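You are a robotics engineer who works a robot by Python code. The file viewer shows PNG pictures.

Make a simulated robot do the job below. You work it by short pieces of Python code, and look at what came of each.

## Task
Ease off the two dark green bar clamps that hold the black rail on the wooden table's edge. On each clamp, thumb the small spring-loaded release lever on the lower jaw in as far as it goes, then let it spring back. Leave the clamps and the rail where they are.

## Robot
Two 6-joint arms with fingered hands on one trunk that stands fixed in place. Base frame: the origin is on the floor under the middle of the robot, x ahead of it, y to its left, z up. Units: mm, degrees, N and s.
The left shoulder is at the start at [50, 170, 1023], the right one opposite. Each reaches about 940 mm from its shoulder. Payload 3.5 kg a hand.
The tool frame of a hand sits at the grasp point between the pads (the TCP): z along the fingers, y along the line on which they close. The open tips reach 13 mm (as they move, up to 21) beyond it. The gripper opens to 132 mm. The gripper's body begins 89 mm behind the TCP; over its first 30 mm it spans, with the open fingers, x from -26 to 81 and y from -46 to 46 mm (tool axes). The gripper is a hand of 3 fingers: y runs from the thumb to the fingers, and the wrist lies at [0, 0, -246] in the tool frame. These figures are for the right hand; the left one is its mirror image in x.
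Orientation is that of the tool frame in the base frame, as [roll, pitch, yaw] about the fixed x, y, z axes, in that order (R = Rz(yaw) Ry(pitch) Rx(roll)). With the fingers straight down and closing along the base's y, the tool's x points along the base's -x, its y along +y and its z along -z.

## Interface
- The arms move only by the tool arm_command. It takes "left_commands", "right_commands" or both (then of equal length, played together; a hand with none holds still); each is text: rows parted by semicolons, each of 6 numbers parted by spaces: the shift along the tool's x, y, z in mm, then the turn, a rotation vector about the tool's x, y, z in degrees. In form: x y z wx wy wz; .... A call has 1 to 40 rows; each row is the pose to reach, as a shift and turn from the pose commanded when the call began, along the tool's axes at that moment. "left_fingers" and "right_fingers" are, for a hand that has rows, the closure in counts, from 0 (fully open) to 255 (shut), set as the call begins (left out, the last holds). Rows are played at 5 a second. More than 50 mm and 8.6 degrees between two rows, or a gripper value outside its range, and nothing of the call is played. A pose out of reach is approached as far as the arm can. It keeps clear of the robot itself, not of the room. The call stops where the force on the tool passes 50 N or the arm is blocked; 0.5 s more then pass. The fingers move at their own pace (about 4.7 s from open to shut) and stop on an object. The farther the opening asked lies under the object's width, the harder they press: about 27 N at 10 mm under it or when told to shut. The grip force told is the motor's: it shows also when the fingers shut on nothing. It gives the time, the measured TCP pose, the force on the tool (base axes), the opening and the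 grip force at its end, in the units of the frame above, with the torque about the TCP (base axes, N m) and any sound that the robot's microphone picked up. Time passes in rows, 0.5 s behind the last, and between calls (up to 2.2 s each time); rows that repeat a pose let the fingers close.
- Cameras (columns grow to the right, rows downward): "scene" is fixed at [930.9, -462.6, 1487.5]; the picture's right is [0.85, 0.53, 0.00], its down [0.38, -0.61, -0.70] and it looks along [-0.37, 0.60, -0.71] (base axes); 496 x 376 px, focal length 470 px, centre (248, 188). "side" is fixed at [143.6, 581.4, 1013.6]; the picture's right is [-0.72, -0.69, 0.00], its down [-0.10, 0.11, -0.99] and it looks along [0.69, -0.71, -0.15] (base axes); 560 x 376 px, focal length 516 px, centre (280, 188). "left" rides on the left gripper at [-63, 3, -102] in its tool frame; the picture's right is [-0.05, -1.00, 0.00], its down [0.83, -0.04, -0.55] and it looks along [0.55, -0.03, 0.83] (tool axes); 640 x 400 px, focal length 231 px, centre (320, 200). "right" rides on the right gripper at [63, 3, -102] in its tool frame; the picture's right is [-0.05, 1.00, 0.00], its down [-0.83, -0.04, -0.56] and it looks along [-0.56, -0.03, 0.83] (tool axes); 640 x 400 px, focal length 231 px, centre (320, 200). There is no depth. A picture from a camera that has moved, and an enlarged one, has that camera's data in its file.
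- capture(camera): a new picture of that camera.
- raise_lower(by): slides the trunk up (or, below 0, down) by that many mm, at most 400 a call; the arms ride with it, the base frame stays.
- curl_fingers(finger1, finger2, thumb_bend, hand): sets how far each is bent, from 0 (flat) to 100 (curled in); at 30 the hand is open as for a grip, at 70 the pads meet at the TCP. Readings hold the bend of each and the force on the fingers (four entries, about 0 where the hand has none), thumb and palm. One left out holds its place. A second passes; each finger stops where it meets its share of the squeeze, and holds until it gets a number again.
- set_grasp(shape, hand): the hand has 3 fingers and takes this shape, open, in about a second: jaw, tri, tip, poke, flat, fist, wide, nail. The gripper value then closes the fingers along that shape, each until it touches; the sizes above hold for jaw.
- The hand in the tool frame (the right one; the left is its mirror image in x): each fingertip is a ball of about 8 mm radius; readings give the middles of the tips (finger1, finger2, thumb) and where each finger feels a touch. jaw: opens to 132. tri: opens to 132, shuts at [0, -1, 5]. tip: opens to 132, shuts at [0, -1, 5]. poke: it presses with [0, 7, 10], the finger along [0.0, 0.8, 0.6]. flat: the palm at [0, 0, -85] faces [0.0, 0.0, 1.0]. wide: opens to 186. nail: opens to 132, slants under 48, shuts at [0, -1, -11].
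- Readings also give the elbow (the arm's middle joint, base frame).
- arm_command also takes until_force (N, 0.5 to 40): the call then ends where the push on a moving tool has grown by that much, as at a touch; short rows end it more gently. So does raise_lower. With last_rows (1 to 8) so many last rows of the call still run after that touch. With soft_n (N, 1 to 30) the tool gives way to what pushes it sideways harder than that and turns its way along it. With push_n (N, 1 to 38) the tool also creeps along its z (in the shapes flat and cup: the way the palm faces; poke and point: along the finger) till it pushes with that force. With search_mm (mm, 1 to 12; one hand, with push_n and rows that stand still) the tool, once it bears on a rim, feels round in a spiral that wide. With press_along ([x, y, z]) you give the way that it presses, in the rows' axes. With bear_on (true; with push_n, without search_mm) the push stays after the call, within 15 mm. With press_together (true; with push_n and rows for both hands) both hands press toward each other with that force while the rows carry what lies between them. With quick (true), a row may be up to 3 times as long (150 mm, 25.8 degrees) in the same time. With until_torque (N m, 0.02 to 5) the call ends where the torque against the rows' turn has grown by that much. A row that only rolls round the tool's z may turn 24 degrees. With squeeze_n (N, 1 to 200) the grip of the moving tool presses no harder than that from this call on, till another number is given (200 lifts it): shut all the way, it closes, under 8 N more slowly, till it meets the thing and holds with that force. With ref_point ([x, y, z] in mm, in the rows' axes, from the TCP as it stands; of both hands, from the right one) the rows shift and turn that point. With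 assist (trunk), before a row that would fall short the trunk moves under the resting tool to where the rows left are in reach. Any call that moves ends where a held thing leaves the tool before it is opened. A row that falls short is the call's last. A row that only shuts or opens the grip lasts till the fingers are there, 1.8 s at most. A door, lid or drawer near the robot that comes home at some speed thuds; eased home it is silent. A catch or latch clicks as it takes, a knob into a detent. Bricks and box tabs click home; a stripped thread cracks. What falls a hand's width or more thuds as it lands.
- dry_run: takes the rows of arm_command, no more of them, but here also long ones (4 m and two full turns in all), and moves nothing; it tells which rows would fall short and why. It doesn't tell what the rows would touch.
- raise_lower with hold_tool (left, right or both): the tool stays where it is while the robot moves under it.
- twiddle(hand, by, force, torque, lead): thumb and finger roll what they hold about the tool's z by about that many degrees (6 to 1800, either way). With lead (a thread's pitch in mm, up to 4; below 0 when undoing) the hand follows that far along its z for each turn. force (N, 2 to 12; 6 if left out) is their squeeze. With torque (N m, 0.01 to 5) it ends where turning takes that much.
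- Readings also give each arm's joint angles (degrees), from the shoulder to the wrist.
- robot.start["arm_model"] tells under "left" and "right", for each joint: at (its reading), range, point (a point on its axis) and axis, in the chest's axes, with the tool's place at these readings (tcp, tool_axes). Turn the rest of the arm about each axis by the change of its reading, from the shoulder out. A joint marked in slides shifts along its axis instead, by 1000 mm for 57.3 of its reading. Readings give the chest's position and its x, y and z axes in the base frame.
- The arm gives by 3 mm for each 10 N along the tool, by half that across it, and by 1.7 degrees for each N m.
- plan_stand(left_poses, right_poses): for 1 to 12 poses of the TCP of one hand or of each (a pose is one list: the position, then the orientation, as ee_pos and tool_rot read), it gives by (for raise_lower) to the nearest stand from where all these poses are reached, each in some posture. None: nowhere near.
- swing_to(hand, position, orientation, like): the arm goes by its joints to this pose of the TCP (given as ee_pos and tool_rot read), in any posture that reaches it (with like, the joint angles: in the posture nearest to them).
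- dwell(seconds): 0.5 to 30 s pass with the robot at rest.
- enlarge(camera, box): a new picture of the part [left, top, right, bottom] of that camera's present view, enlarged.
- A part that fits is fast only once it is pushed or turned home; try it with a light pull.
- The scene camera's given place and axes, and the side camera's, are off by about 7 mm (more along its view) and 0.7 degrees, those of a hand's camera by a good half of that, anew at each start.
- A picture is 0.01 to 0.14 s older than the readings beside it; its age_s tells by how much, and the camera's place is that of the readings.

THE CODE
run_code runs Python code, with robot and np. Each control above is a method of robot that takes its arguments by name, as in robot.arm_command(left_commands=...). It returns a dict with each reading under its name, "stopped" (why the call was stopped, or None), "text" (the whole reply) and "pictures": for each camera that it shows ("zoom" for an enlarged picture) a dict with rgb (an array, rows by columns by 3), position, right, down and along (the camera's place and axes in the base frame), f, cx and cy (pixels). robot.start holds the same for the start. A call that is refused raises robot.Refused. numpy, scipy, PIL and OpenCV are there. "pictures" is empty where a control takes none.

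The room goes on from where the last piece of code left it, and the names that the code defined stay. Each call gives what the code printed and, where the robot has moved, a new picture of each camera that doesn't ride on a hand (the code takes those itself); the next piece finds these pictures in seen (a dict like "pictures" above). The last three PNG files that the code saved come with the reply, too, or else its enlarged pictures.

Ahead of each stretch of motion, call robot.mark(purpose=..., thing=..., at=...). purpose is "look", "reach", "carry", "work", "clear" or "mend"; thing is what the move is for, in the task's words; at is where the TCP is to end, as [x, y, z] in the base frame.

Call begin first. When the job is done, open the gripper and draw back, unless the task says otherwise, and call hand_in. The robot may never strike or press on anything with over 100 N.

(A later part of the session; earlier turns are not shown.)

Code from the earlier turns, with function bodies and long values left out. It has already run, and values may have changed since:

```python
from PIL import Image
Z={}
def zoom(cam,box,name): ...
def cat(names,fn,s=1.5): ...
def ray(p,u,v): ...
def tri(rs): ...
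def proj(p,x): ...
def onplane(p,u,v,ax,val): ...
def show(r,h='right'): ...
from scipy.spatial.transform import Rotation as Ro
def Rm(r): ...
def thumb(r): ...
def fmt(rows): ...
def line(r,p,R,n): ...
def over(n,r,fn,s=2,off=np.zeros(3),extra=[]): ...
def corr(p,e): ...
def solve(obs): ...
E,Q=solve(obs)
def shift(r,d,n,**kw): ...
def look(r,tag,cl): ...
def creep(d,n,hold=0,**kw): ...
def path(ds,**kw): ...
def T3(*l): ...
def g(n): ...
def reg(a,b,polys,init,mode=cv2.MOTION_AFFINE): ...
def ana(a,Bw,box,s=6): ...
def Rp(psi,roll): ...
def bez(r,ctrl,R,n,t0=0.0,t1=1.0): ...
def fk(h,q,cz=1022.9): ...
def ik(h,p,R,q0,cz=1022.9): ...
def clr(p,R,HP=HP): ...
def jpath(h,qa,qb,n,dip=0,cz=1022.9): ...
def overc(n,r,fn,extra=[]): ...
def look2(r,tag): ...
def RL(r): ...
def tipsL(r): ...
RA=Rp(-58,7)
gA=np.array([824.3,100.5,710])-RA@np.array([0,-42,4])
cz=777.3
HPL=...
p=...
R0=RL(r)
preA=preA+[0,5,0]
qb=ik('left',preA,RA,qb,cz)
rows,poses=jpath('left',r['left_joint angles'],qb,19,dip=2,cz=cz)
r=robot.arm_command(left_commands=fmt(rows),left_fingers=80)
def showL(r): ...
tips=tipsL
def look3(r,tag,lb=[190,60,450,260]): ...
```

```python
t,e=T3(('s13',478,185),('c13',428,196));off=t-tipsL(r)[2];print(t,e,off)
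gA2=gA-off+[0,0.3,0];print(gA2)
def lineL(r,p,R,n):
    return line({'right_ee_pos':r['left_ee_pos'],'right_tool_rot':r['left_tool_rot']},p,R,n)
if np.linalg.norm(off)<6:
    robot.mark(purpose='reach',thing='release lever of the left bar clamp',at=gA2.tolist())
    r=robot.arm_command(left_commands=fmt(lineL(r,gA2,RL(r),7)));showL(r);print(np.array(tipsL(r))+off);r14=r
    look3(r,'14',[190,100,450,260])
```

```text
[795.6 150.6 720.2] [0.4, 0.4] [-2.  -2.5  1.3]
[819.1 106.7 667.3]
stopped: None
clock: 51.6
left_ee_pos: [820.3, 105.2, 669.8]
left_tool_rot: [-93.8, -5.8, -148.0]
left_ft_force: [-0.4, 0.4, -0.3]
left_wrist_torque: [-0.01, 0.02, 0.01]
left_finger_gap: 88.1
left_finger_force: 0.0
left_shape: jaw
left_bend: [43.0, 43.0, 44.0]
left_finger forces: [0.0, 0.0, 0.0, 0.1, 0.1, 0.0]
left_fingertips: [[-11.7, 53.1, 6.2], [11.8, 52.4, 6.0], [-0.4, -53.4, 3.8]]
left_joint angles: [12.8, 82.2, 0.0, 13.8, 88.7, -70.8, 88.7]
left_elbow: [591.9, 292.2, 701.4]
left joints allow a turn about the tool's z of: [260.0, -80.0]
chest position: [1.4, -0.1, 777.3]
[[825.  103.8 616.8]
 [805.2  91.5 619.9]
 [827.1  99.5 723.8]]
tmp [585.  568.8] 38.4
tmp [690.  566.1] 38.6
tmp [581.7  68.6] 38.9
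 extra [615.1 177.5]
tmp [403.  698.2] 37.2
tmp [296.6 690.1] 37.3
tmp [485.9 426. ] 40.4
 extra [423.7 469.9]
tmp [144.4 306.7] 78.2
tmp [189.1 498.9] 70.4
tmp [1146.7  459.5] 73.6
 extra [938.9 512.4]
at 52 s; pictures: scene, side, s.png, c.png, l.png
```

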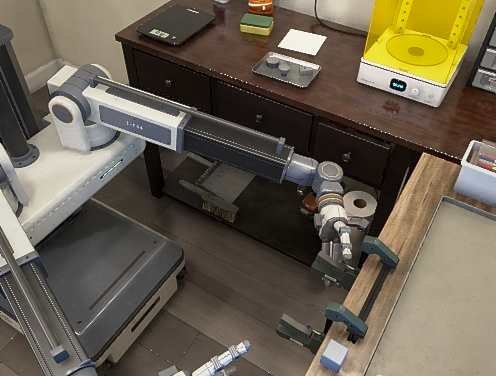

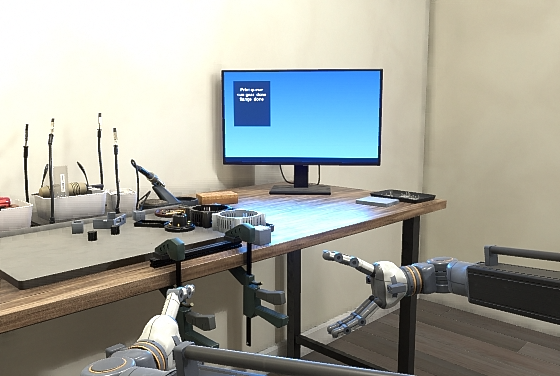

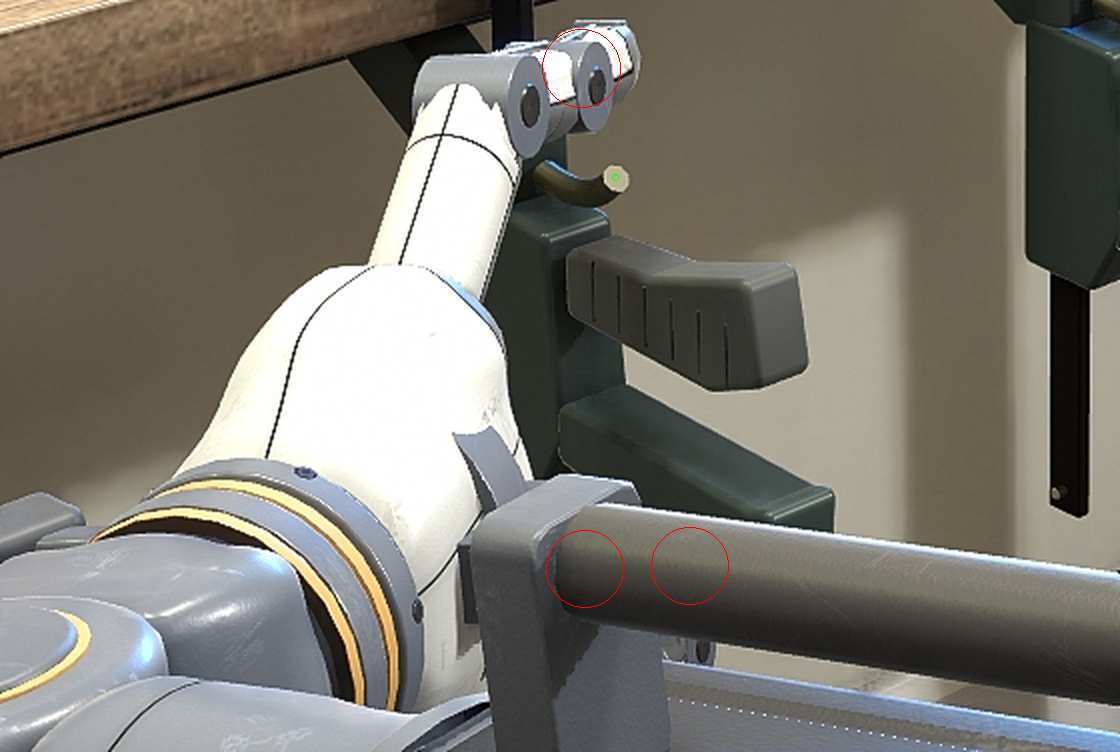

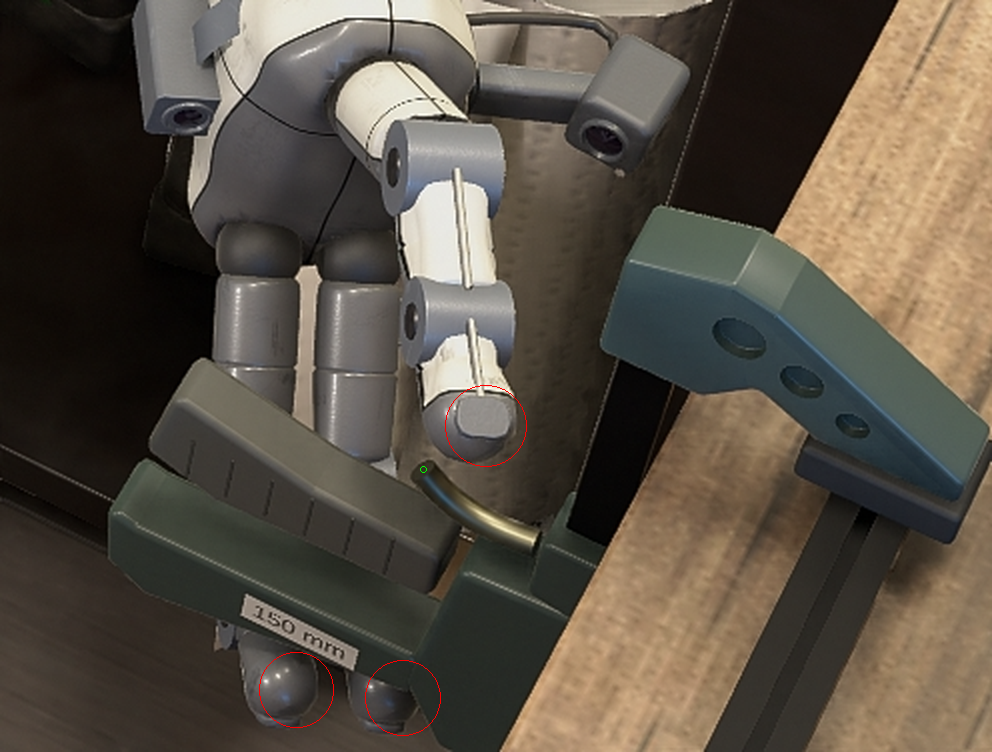

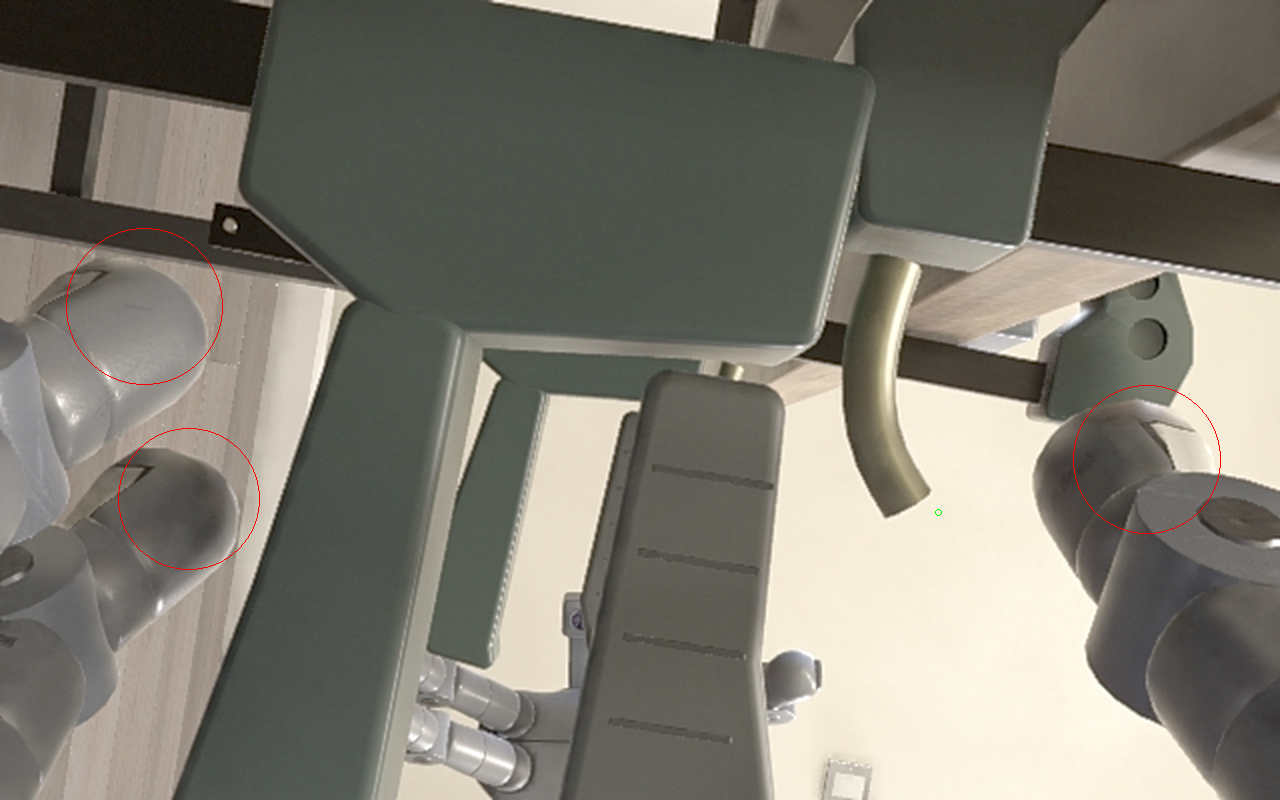

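```python
print(T3(('s14',600,63),('c14',469,420)))
robot.mark(purpose='work',thing='release lever of the left bar clamp',at=[820,106,666.5])
d=RA.T@np.array([0,0.8,-3.])
r=robot.arm_command(left_commands=fmt([np.r_[d,0,0,0]]*7),left_fingers=255,squeeze_n=13);showL(r);print(np.array(tipsL(r))+off);r15=r
look3(r,'15',[190,100,450,260])
```

```text
(array([825.7, 100.1, 724.2]), [0.3, 0.3])
stopped: None
clock: 53.5
left_ee_pos: [820.5, 106.1, 666.3]
left_tool_rot: [-93.8, -5.8, -148.0]
left_ft_force: [1.4, -0.1, 0.7]
left_mean force: [0.08, -0.04, -0.14]
left_wrist_torque: [0.02, -0.02, 0.02]
left_finger_gap: 60.7
left_finger_force: 13.2
left_shape: jaw
left_bend: [54.0, 50.0, 51.0]
left_finger forces: [2.8, 2.7, 0.1, 0.1, 3.6, 0.0]
left_fingertips: [[-11.8, 35.2, 4.7], [11.7, 40.9, 5.2], [0.0, -39.2, 3.9]]
left_touch: [[-10.2, 29.2, 4.2], [12.6, 34.6, 4.0], [2.0, -32.7, 4.4]]
left_joint angles: [12.9, 81.9, 0.0, 13.9, 88.8, -70.8, 88.4]
left_elbow: [592.9, 293.2, 695.7]
left joints allow a turn about the tool's z of: [260.0, -80.0]
chest position: [1.5, -0.1, 777.3]
[[826.7 105.9 631.2]
 [806.4  93.1 627.8]
 [825.3 100.2 706.3]]
tmp [569.8 504.6] 38.5
tmp [679.2 530.4] 38.7
tmp [586.6 153.3] 38.8
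 extra [615.1 177.5]
tmp [424.5 657.7] 37.6
tmp [310.2 667.1] 37.5
tmp [464.5 470.8] 39.9
 extra [423.7 469.9]
tmp [324.  310.4] 78.1
tmp [295.8 496.4] 70.2
tmp [1018.   445.6] 73.2
 extra [969.6 508.1]
at 53 s; pictures: scene, side, s.png, c.png, l.png
```

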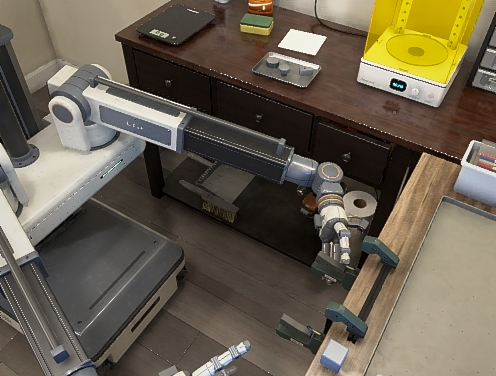

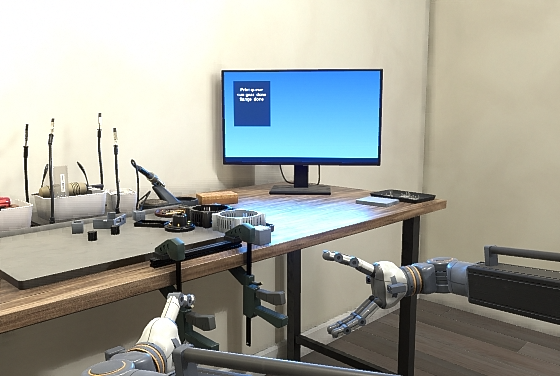

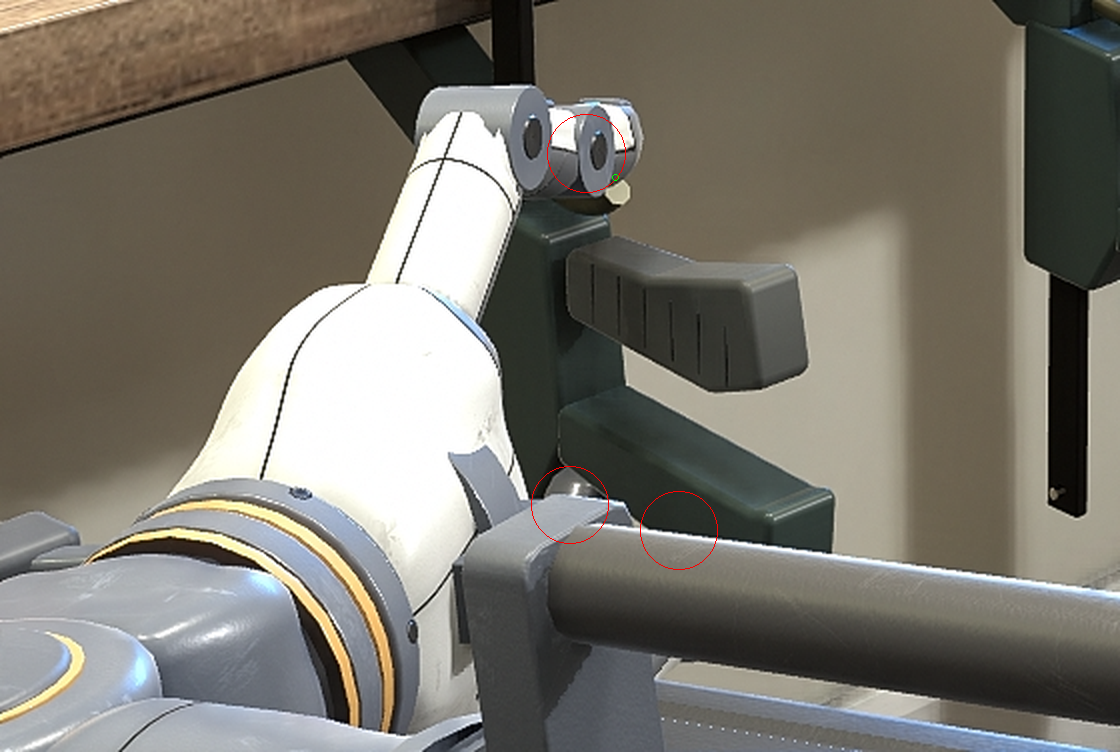

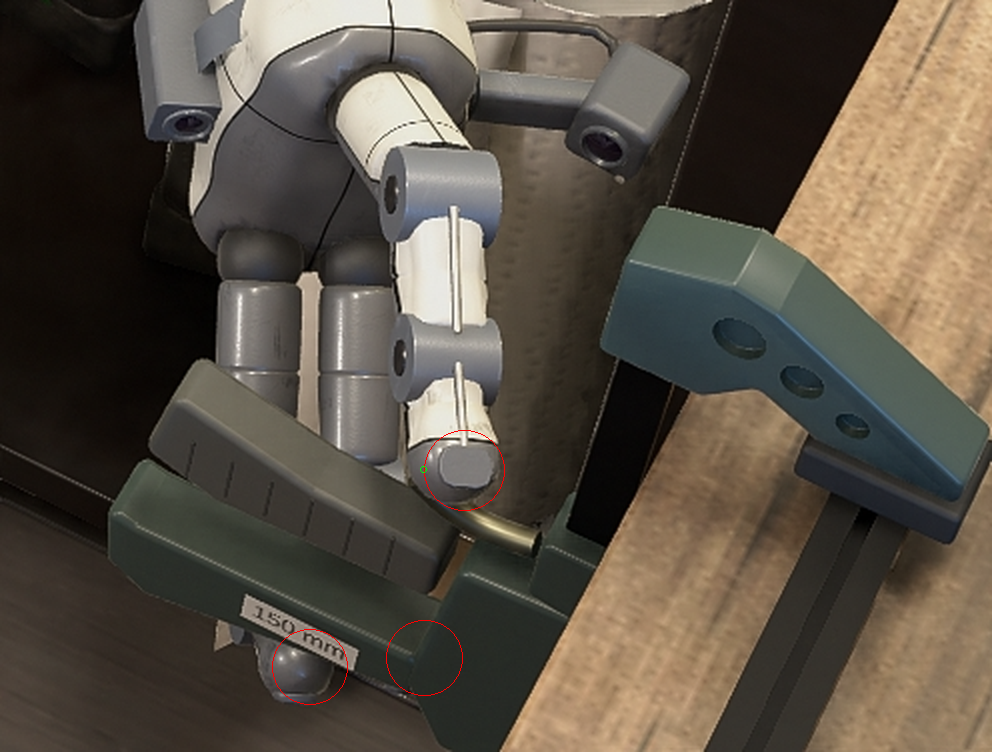

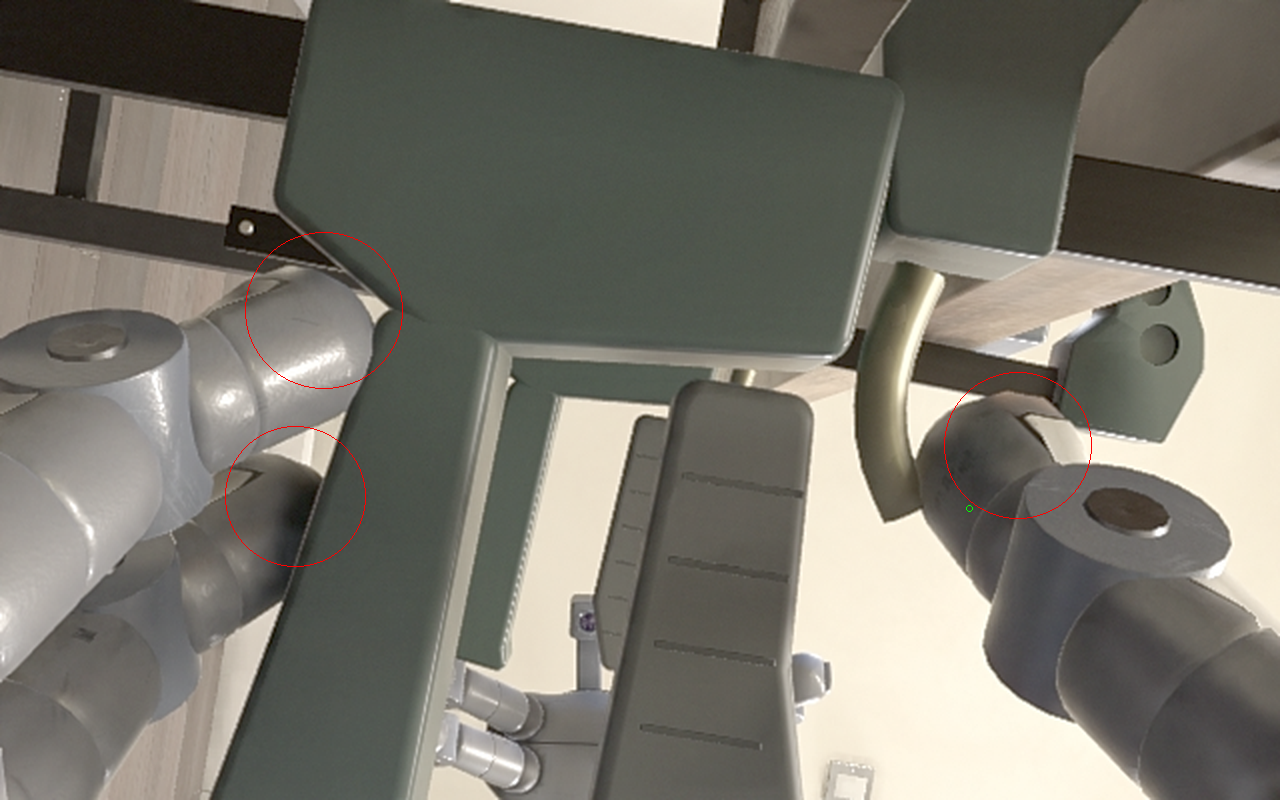

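```python
r=robot.arm_command(left_commands=fmt([np.zeros(6)]*4),left_fingers=255,squeeze_n=14);showL(r);print(np.array(tipsL(r))+off);r16=r
look3(r,'16',[190,100,450,260])
```

```text
stopped: None
clock: 54.6
left_ee_pos: [820.2, 106.2, 665.8]
left_tool_rot: [-93.9, -5.8, -147.9]
left_ft_force: [-1.1, -0.6, -0.2]
left_mean force: [-0.76, -0.06, 0.09]
left_wrist_torque: [0.03, 0.06, -0.01]
left_finger_gap: 55.8
left_finger_force: 13.6
left_shape: jaw
left_bend: [55.0, 52.0, 53.0]
left_finger forces: [7.3, 7.3, 0.0, 0.0, 11.9, 0.0]
left_fingertips: [[-12.4, 33.7, 5.0], [12.0, 39.0, 4.7], [-0.4, -37.0, 4.4]]
left_touch: [[-10.0, 27.2, 4.2], [13.0, 33.1, 4.3], [1.0, -31.1, 4.3]]
left_joint angles: [12.9, 81.9, 0.0, 13.9, 88.7, -70.8, 88.5]
left_elbow: [592.9, 293.2, 695.7]
left joints allow a turn about the tool's z of: [260.0, -80.0]
chest position: [1.6, 0.0, 777.3]
heard: thud
[[827.2 106.2 632.1]
 [805.8  93.5 629.3]
 [825.3 100.  703.5]]
tmp [567.3 500.1] 38.5
tmp [679.2 525.3] 38.7
tmp [587.4 165.9] 38.8
 extra [615.1 177.5]
tmp [427.8 655.7] 37.6
tmp [309.3 660.7] 37.5
tmp [462.3 479.5] 39.8
 extra [423.7 469.9]
tmp [337.3 302.5] 78.2
tmp [310.  499.7] 70.3
tmp [996.2 438.2] 73.1
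 extra [972.6 505.5]
at 55 s; pictures: scene, side, s.png, c.png, l.png
```

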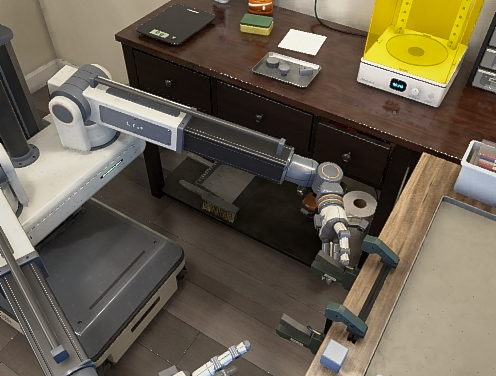

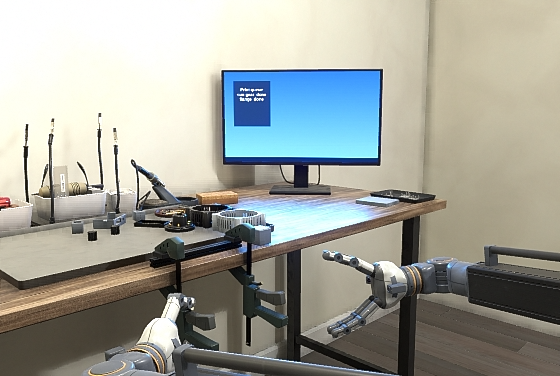

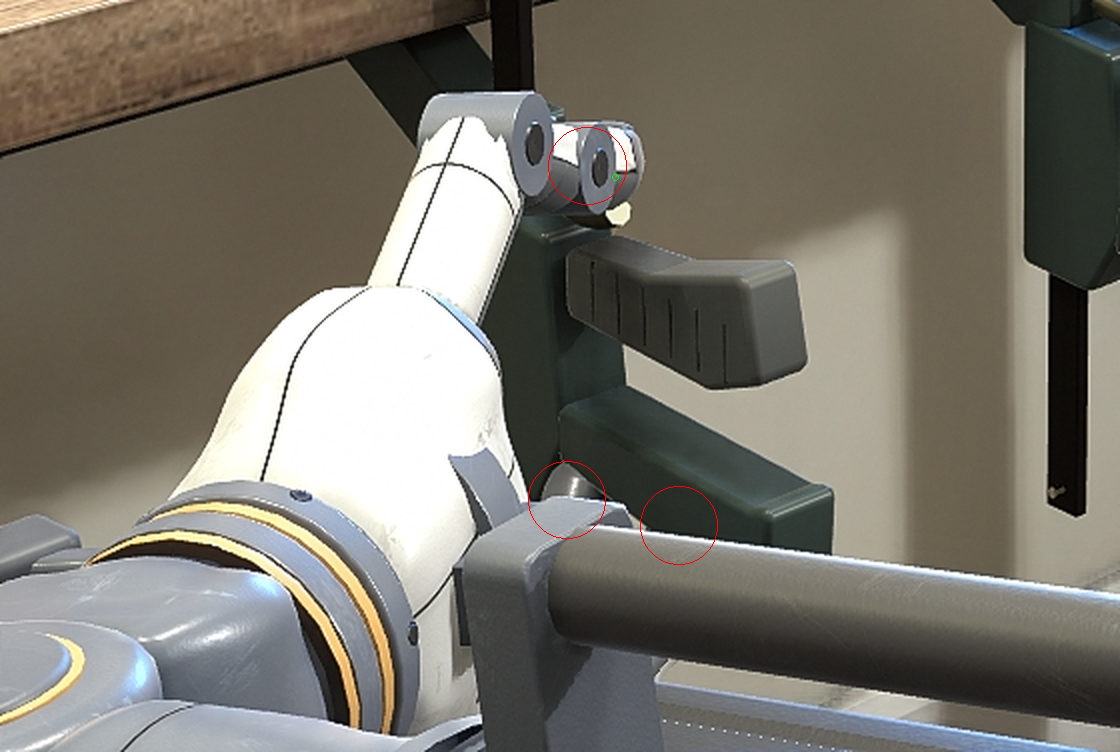

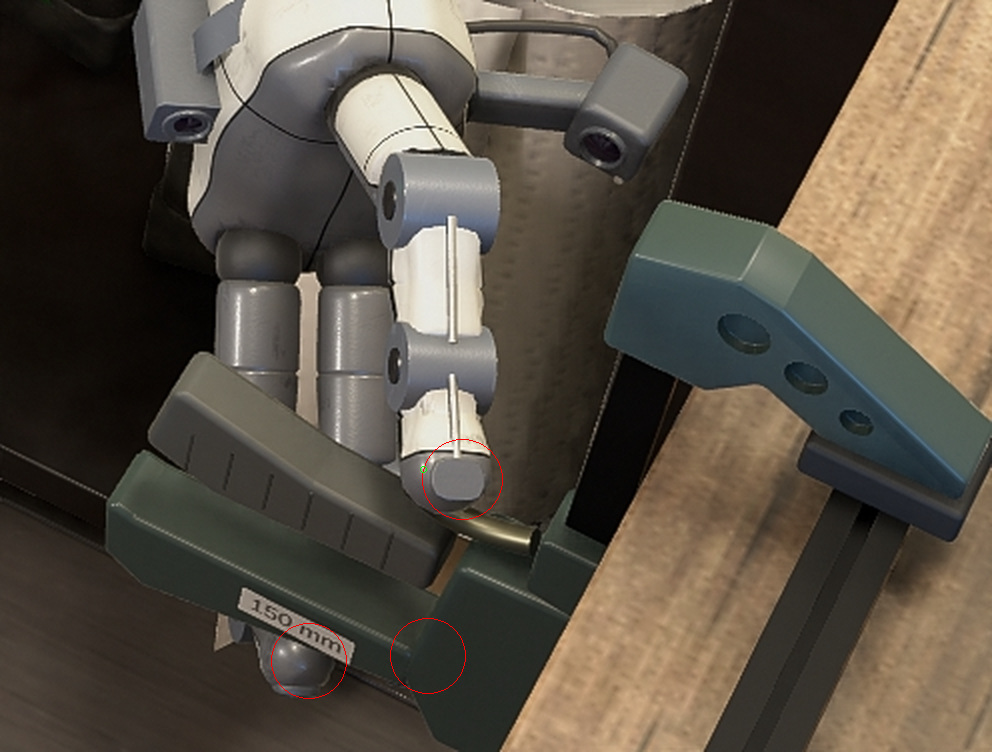

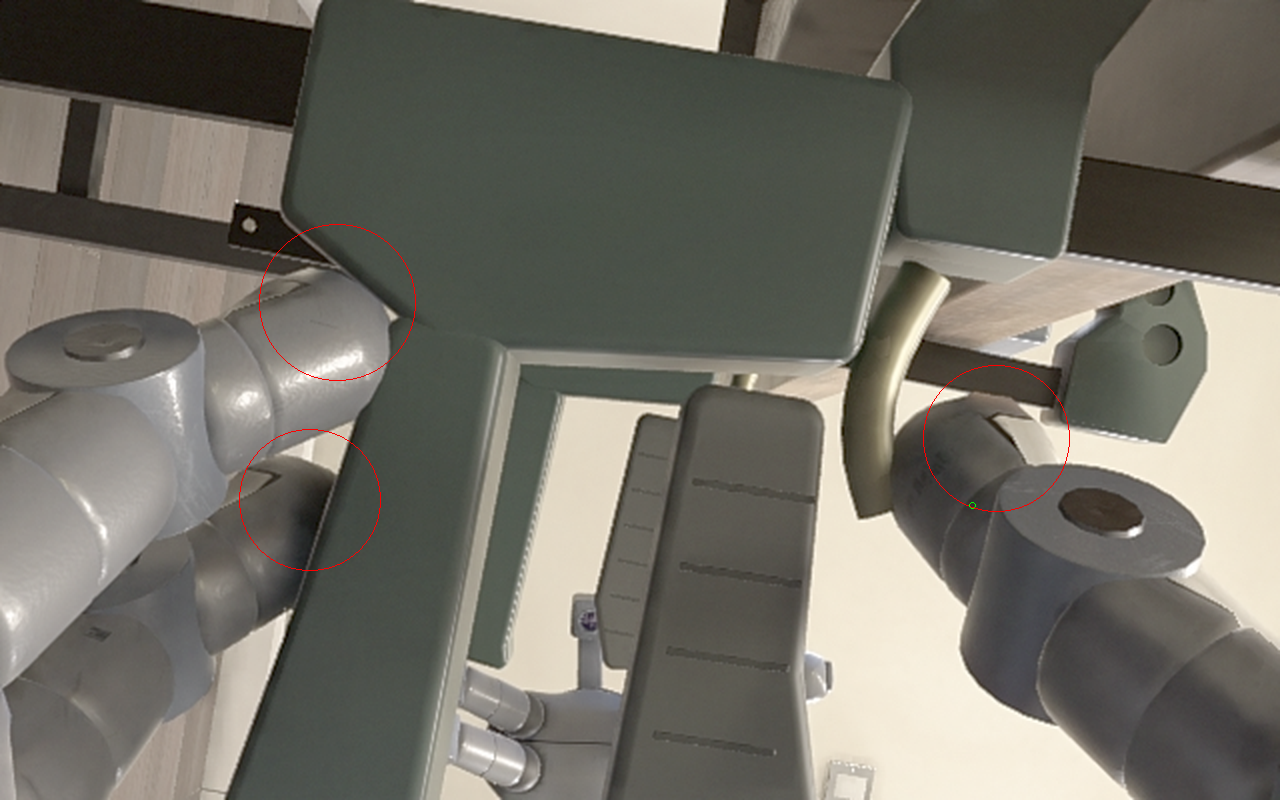

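```python
robot.mark(purpose='clear',thing='release lever of the left bar clamp',at=[665,160,668])
r=robot.arm_command(left_commands=fmt([np.zeros(6)]),left_fingers=75);print(r['stopped'],r['left_finger_gap'],r['left_finger forces'])
if r['left_finger_gap']>80:
    rows,poses=bez({'right_ee_pos':r['left_ee_pos'],'right_tool_rot':r['left_tool_rot']},[[795,160,667],[790,162,668],[665,160,668]],RL(r),14)
    r=robot.arm_command(left_commands=fmt(rows),left_fingers=0);showL(r)
zoom('side',[140,210,300,376],'z1b');zoom('scene',[260,220,420,376],'z2b')
cat(['z1','z1b'],'s.png',1.6);cat(['z2','z2b'],'c.png',1.8)
zoom('side',[160,280,240,334],'sAe');zoom('side',[225,258,305,312],'sBe')
Image.fromarray(np.concatenate([np.concatenate([Z[a]['rgb'],Z[a+'e']['rgb']],1) for a in('sA','sB')],0)).save('e.png')
```

```text
None 94.8 [0.0, 0.0, 0.0, 0.0, 0.0, 0.0]
stopped: None
clock: 59.4
left_ee_pos: [663.2, 160.9, 667.1]
left_tool_rot: [-93.9, -5.7, -147.9]
left_ft_force: [1.2, -0.2, 0.0]
left_wrist_torque: [-0.02, 0.02, 0.0]
left_finger_gap: 131.1
left_finger_force: 0.2
left_shape: jaw
left_bend: [30.0, 30.0, 30.0]
left_finger forces: [0.1, 0.0, 0.0, 0.1, 0.1, 0.0]
left_fingertips: [[-11.7, 73.9, 4.5], [12.5, 73.8, 4.0], [0.2, -74.9, 3.6]]
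left_joint angles: [22.5, 80.0, 0.0, 6.4, 87.9, -80.3, 86.2]
left_elbow: [443.2, 331.6, 701.5]
left joints allow a turn about the tool's z of: [250.0, -80.0]
chest position: [1.3, 0.0, 777.3]
at 59 s; pictures: scene, side, s.png, c.png, e.png
```

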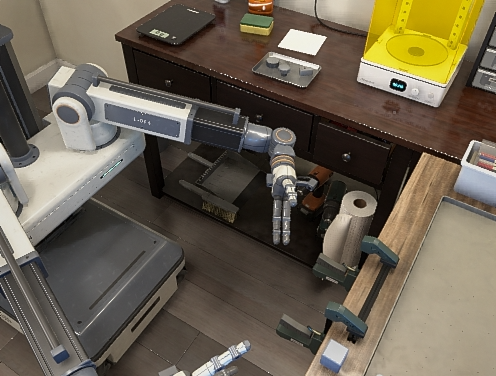

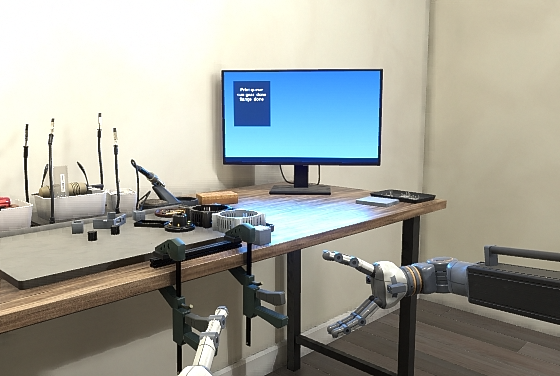

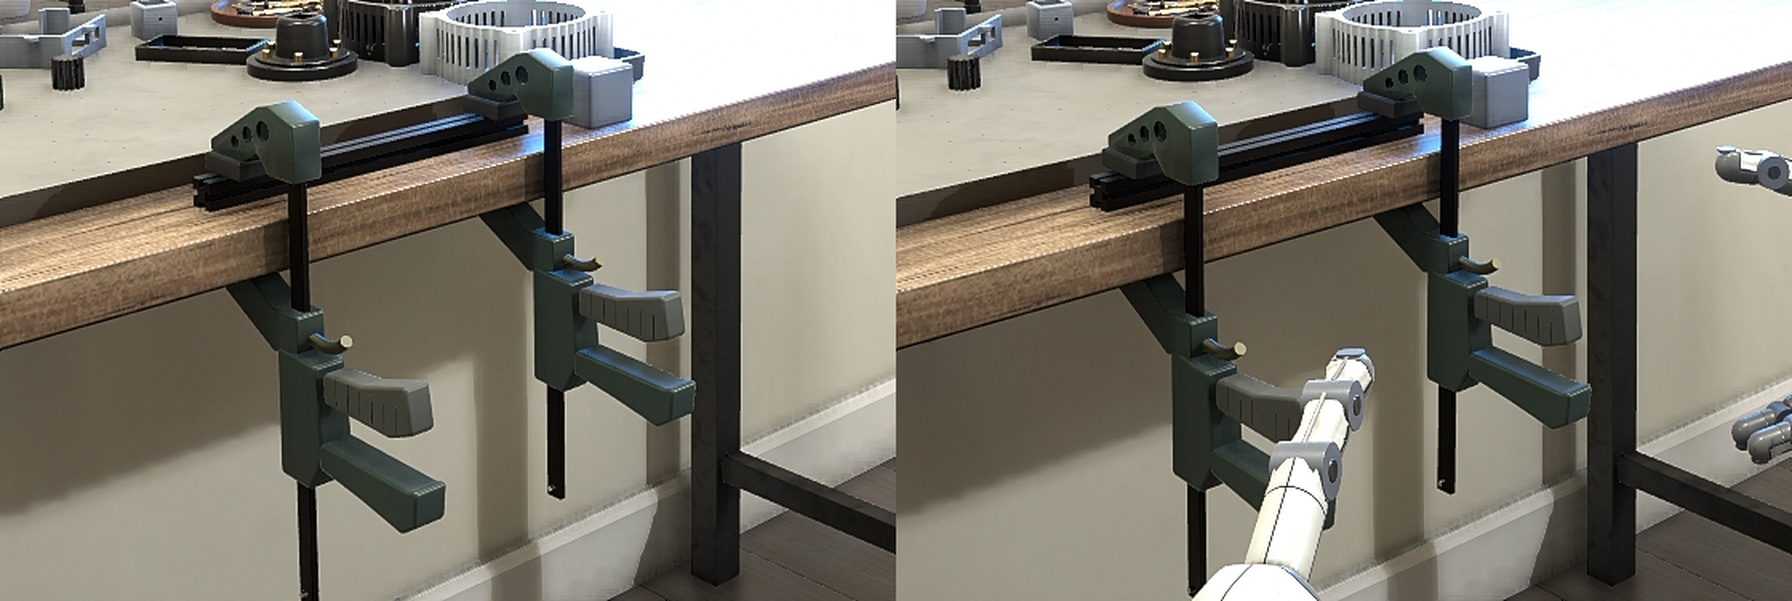

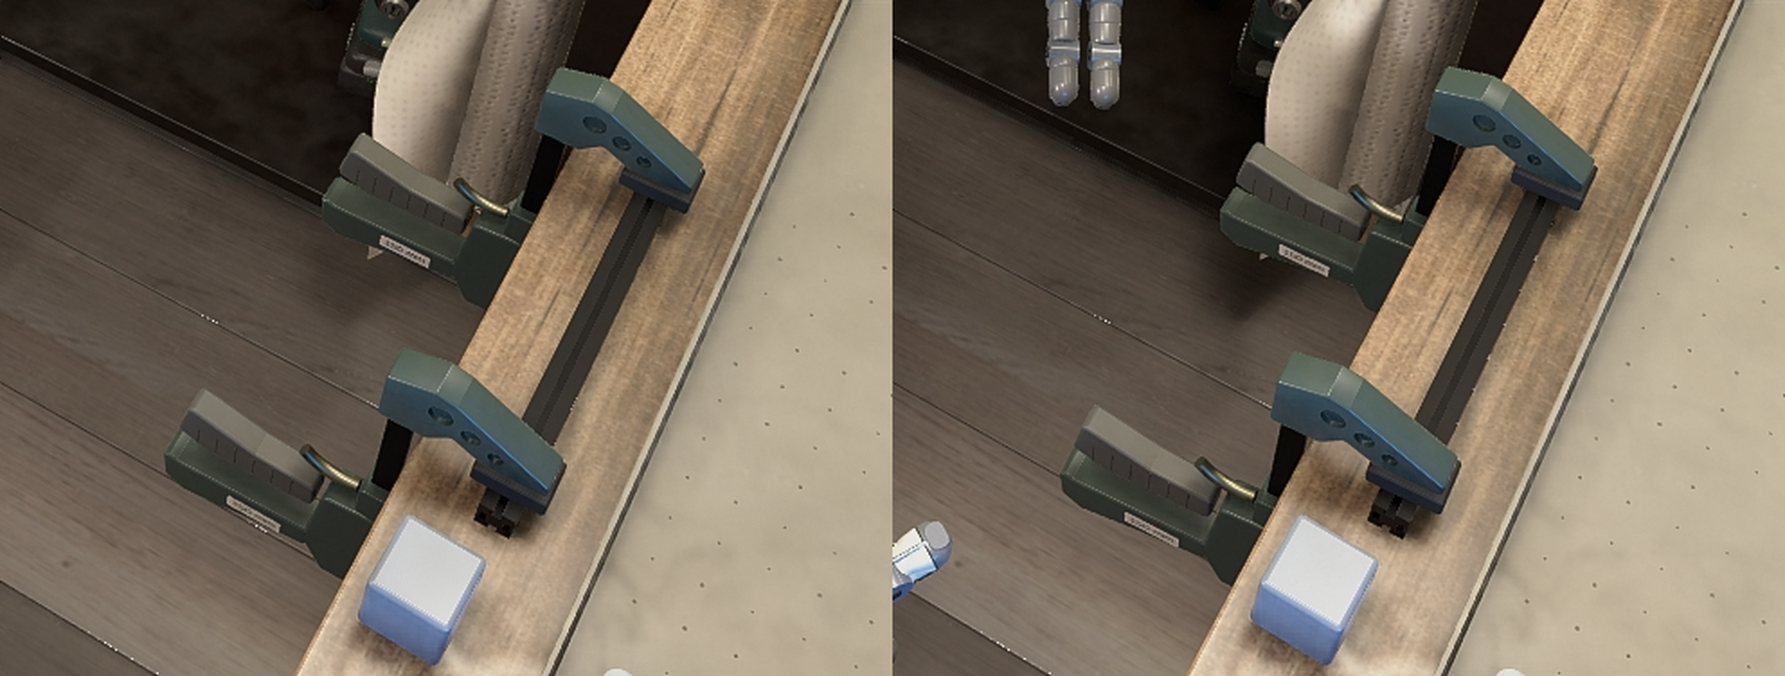

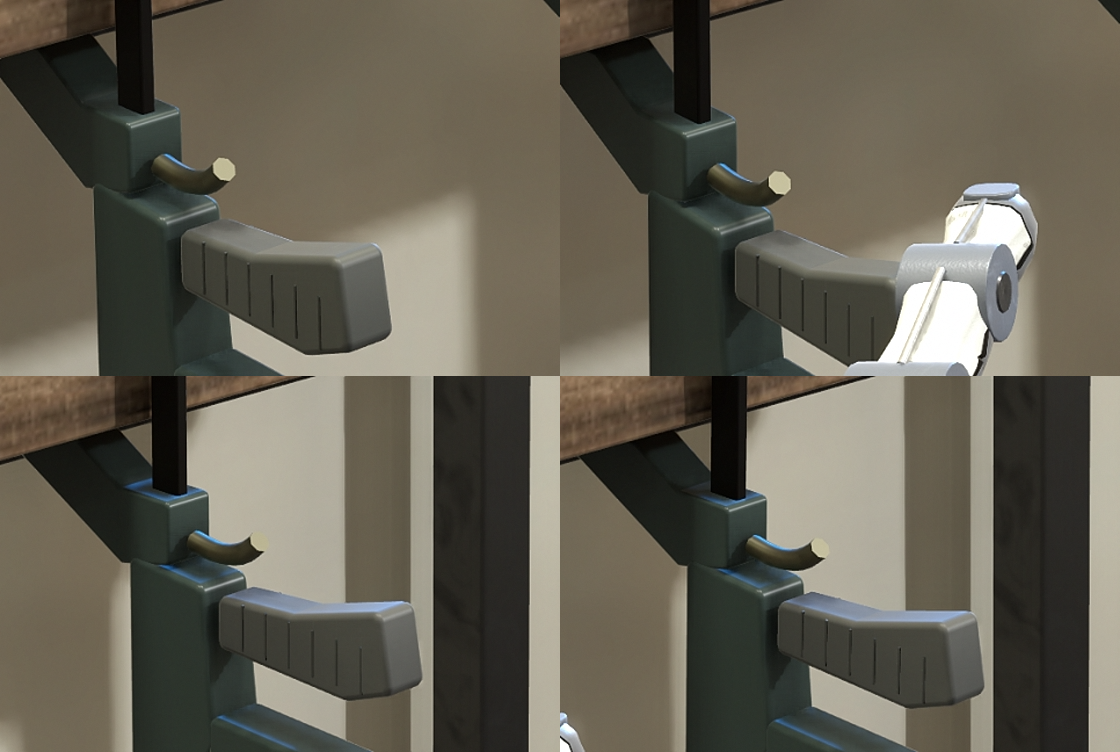

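Request:
hand_in()

```text
Handed in.
```

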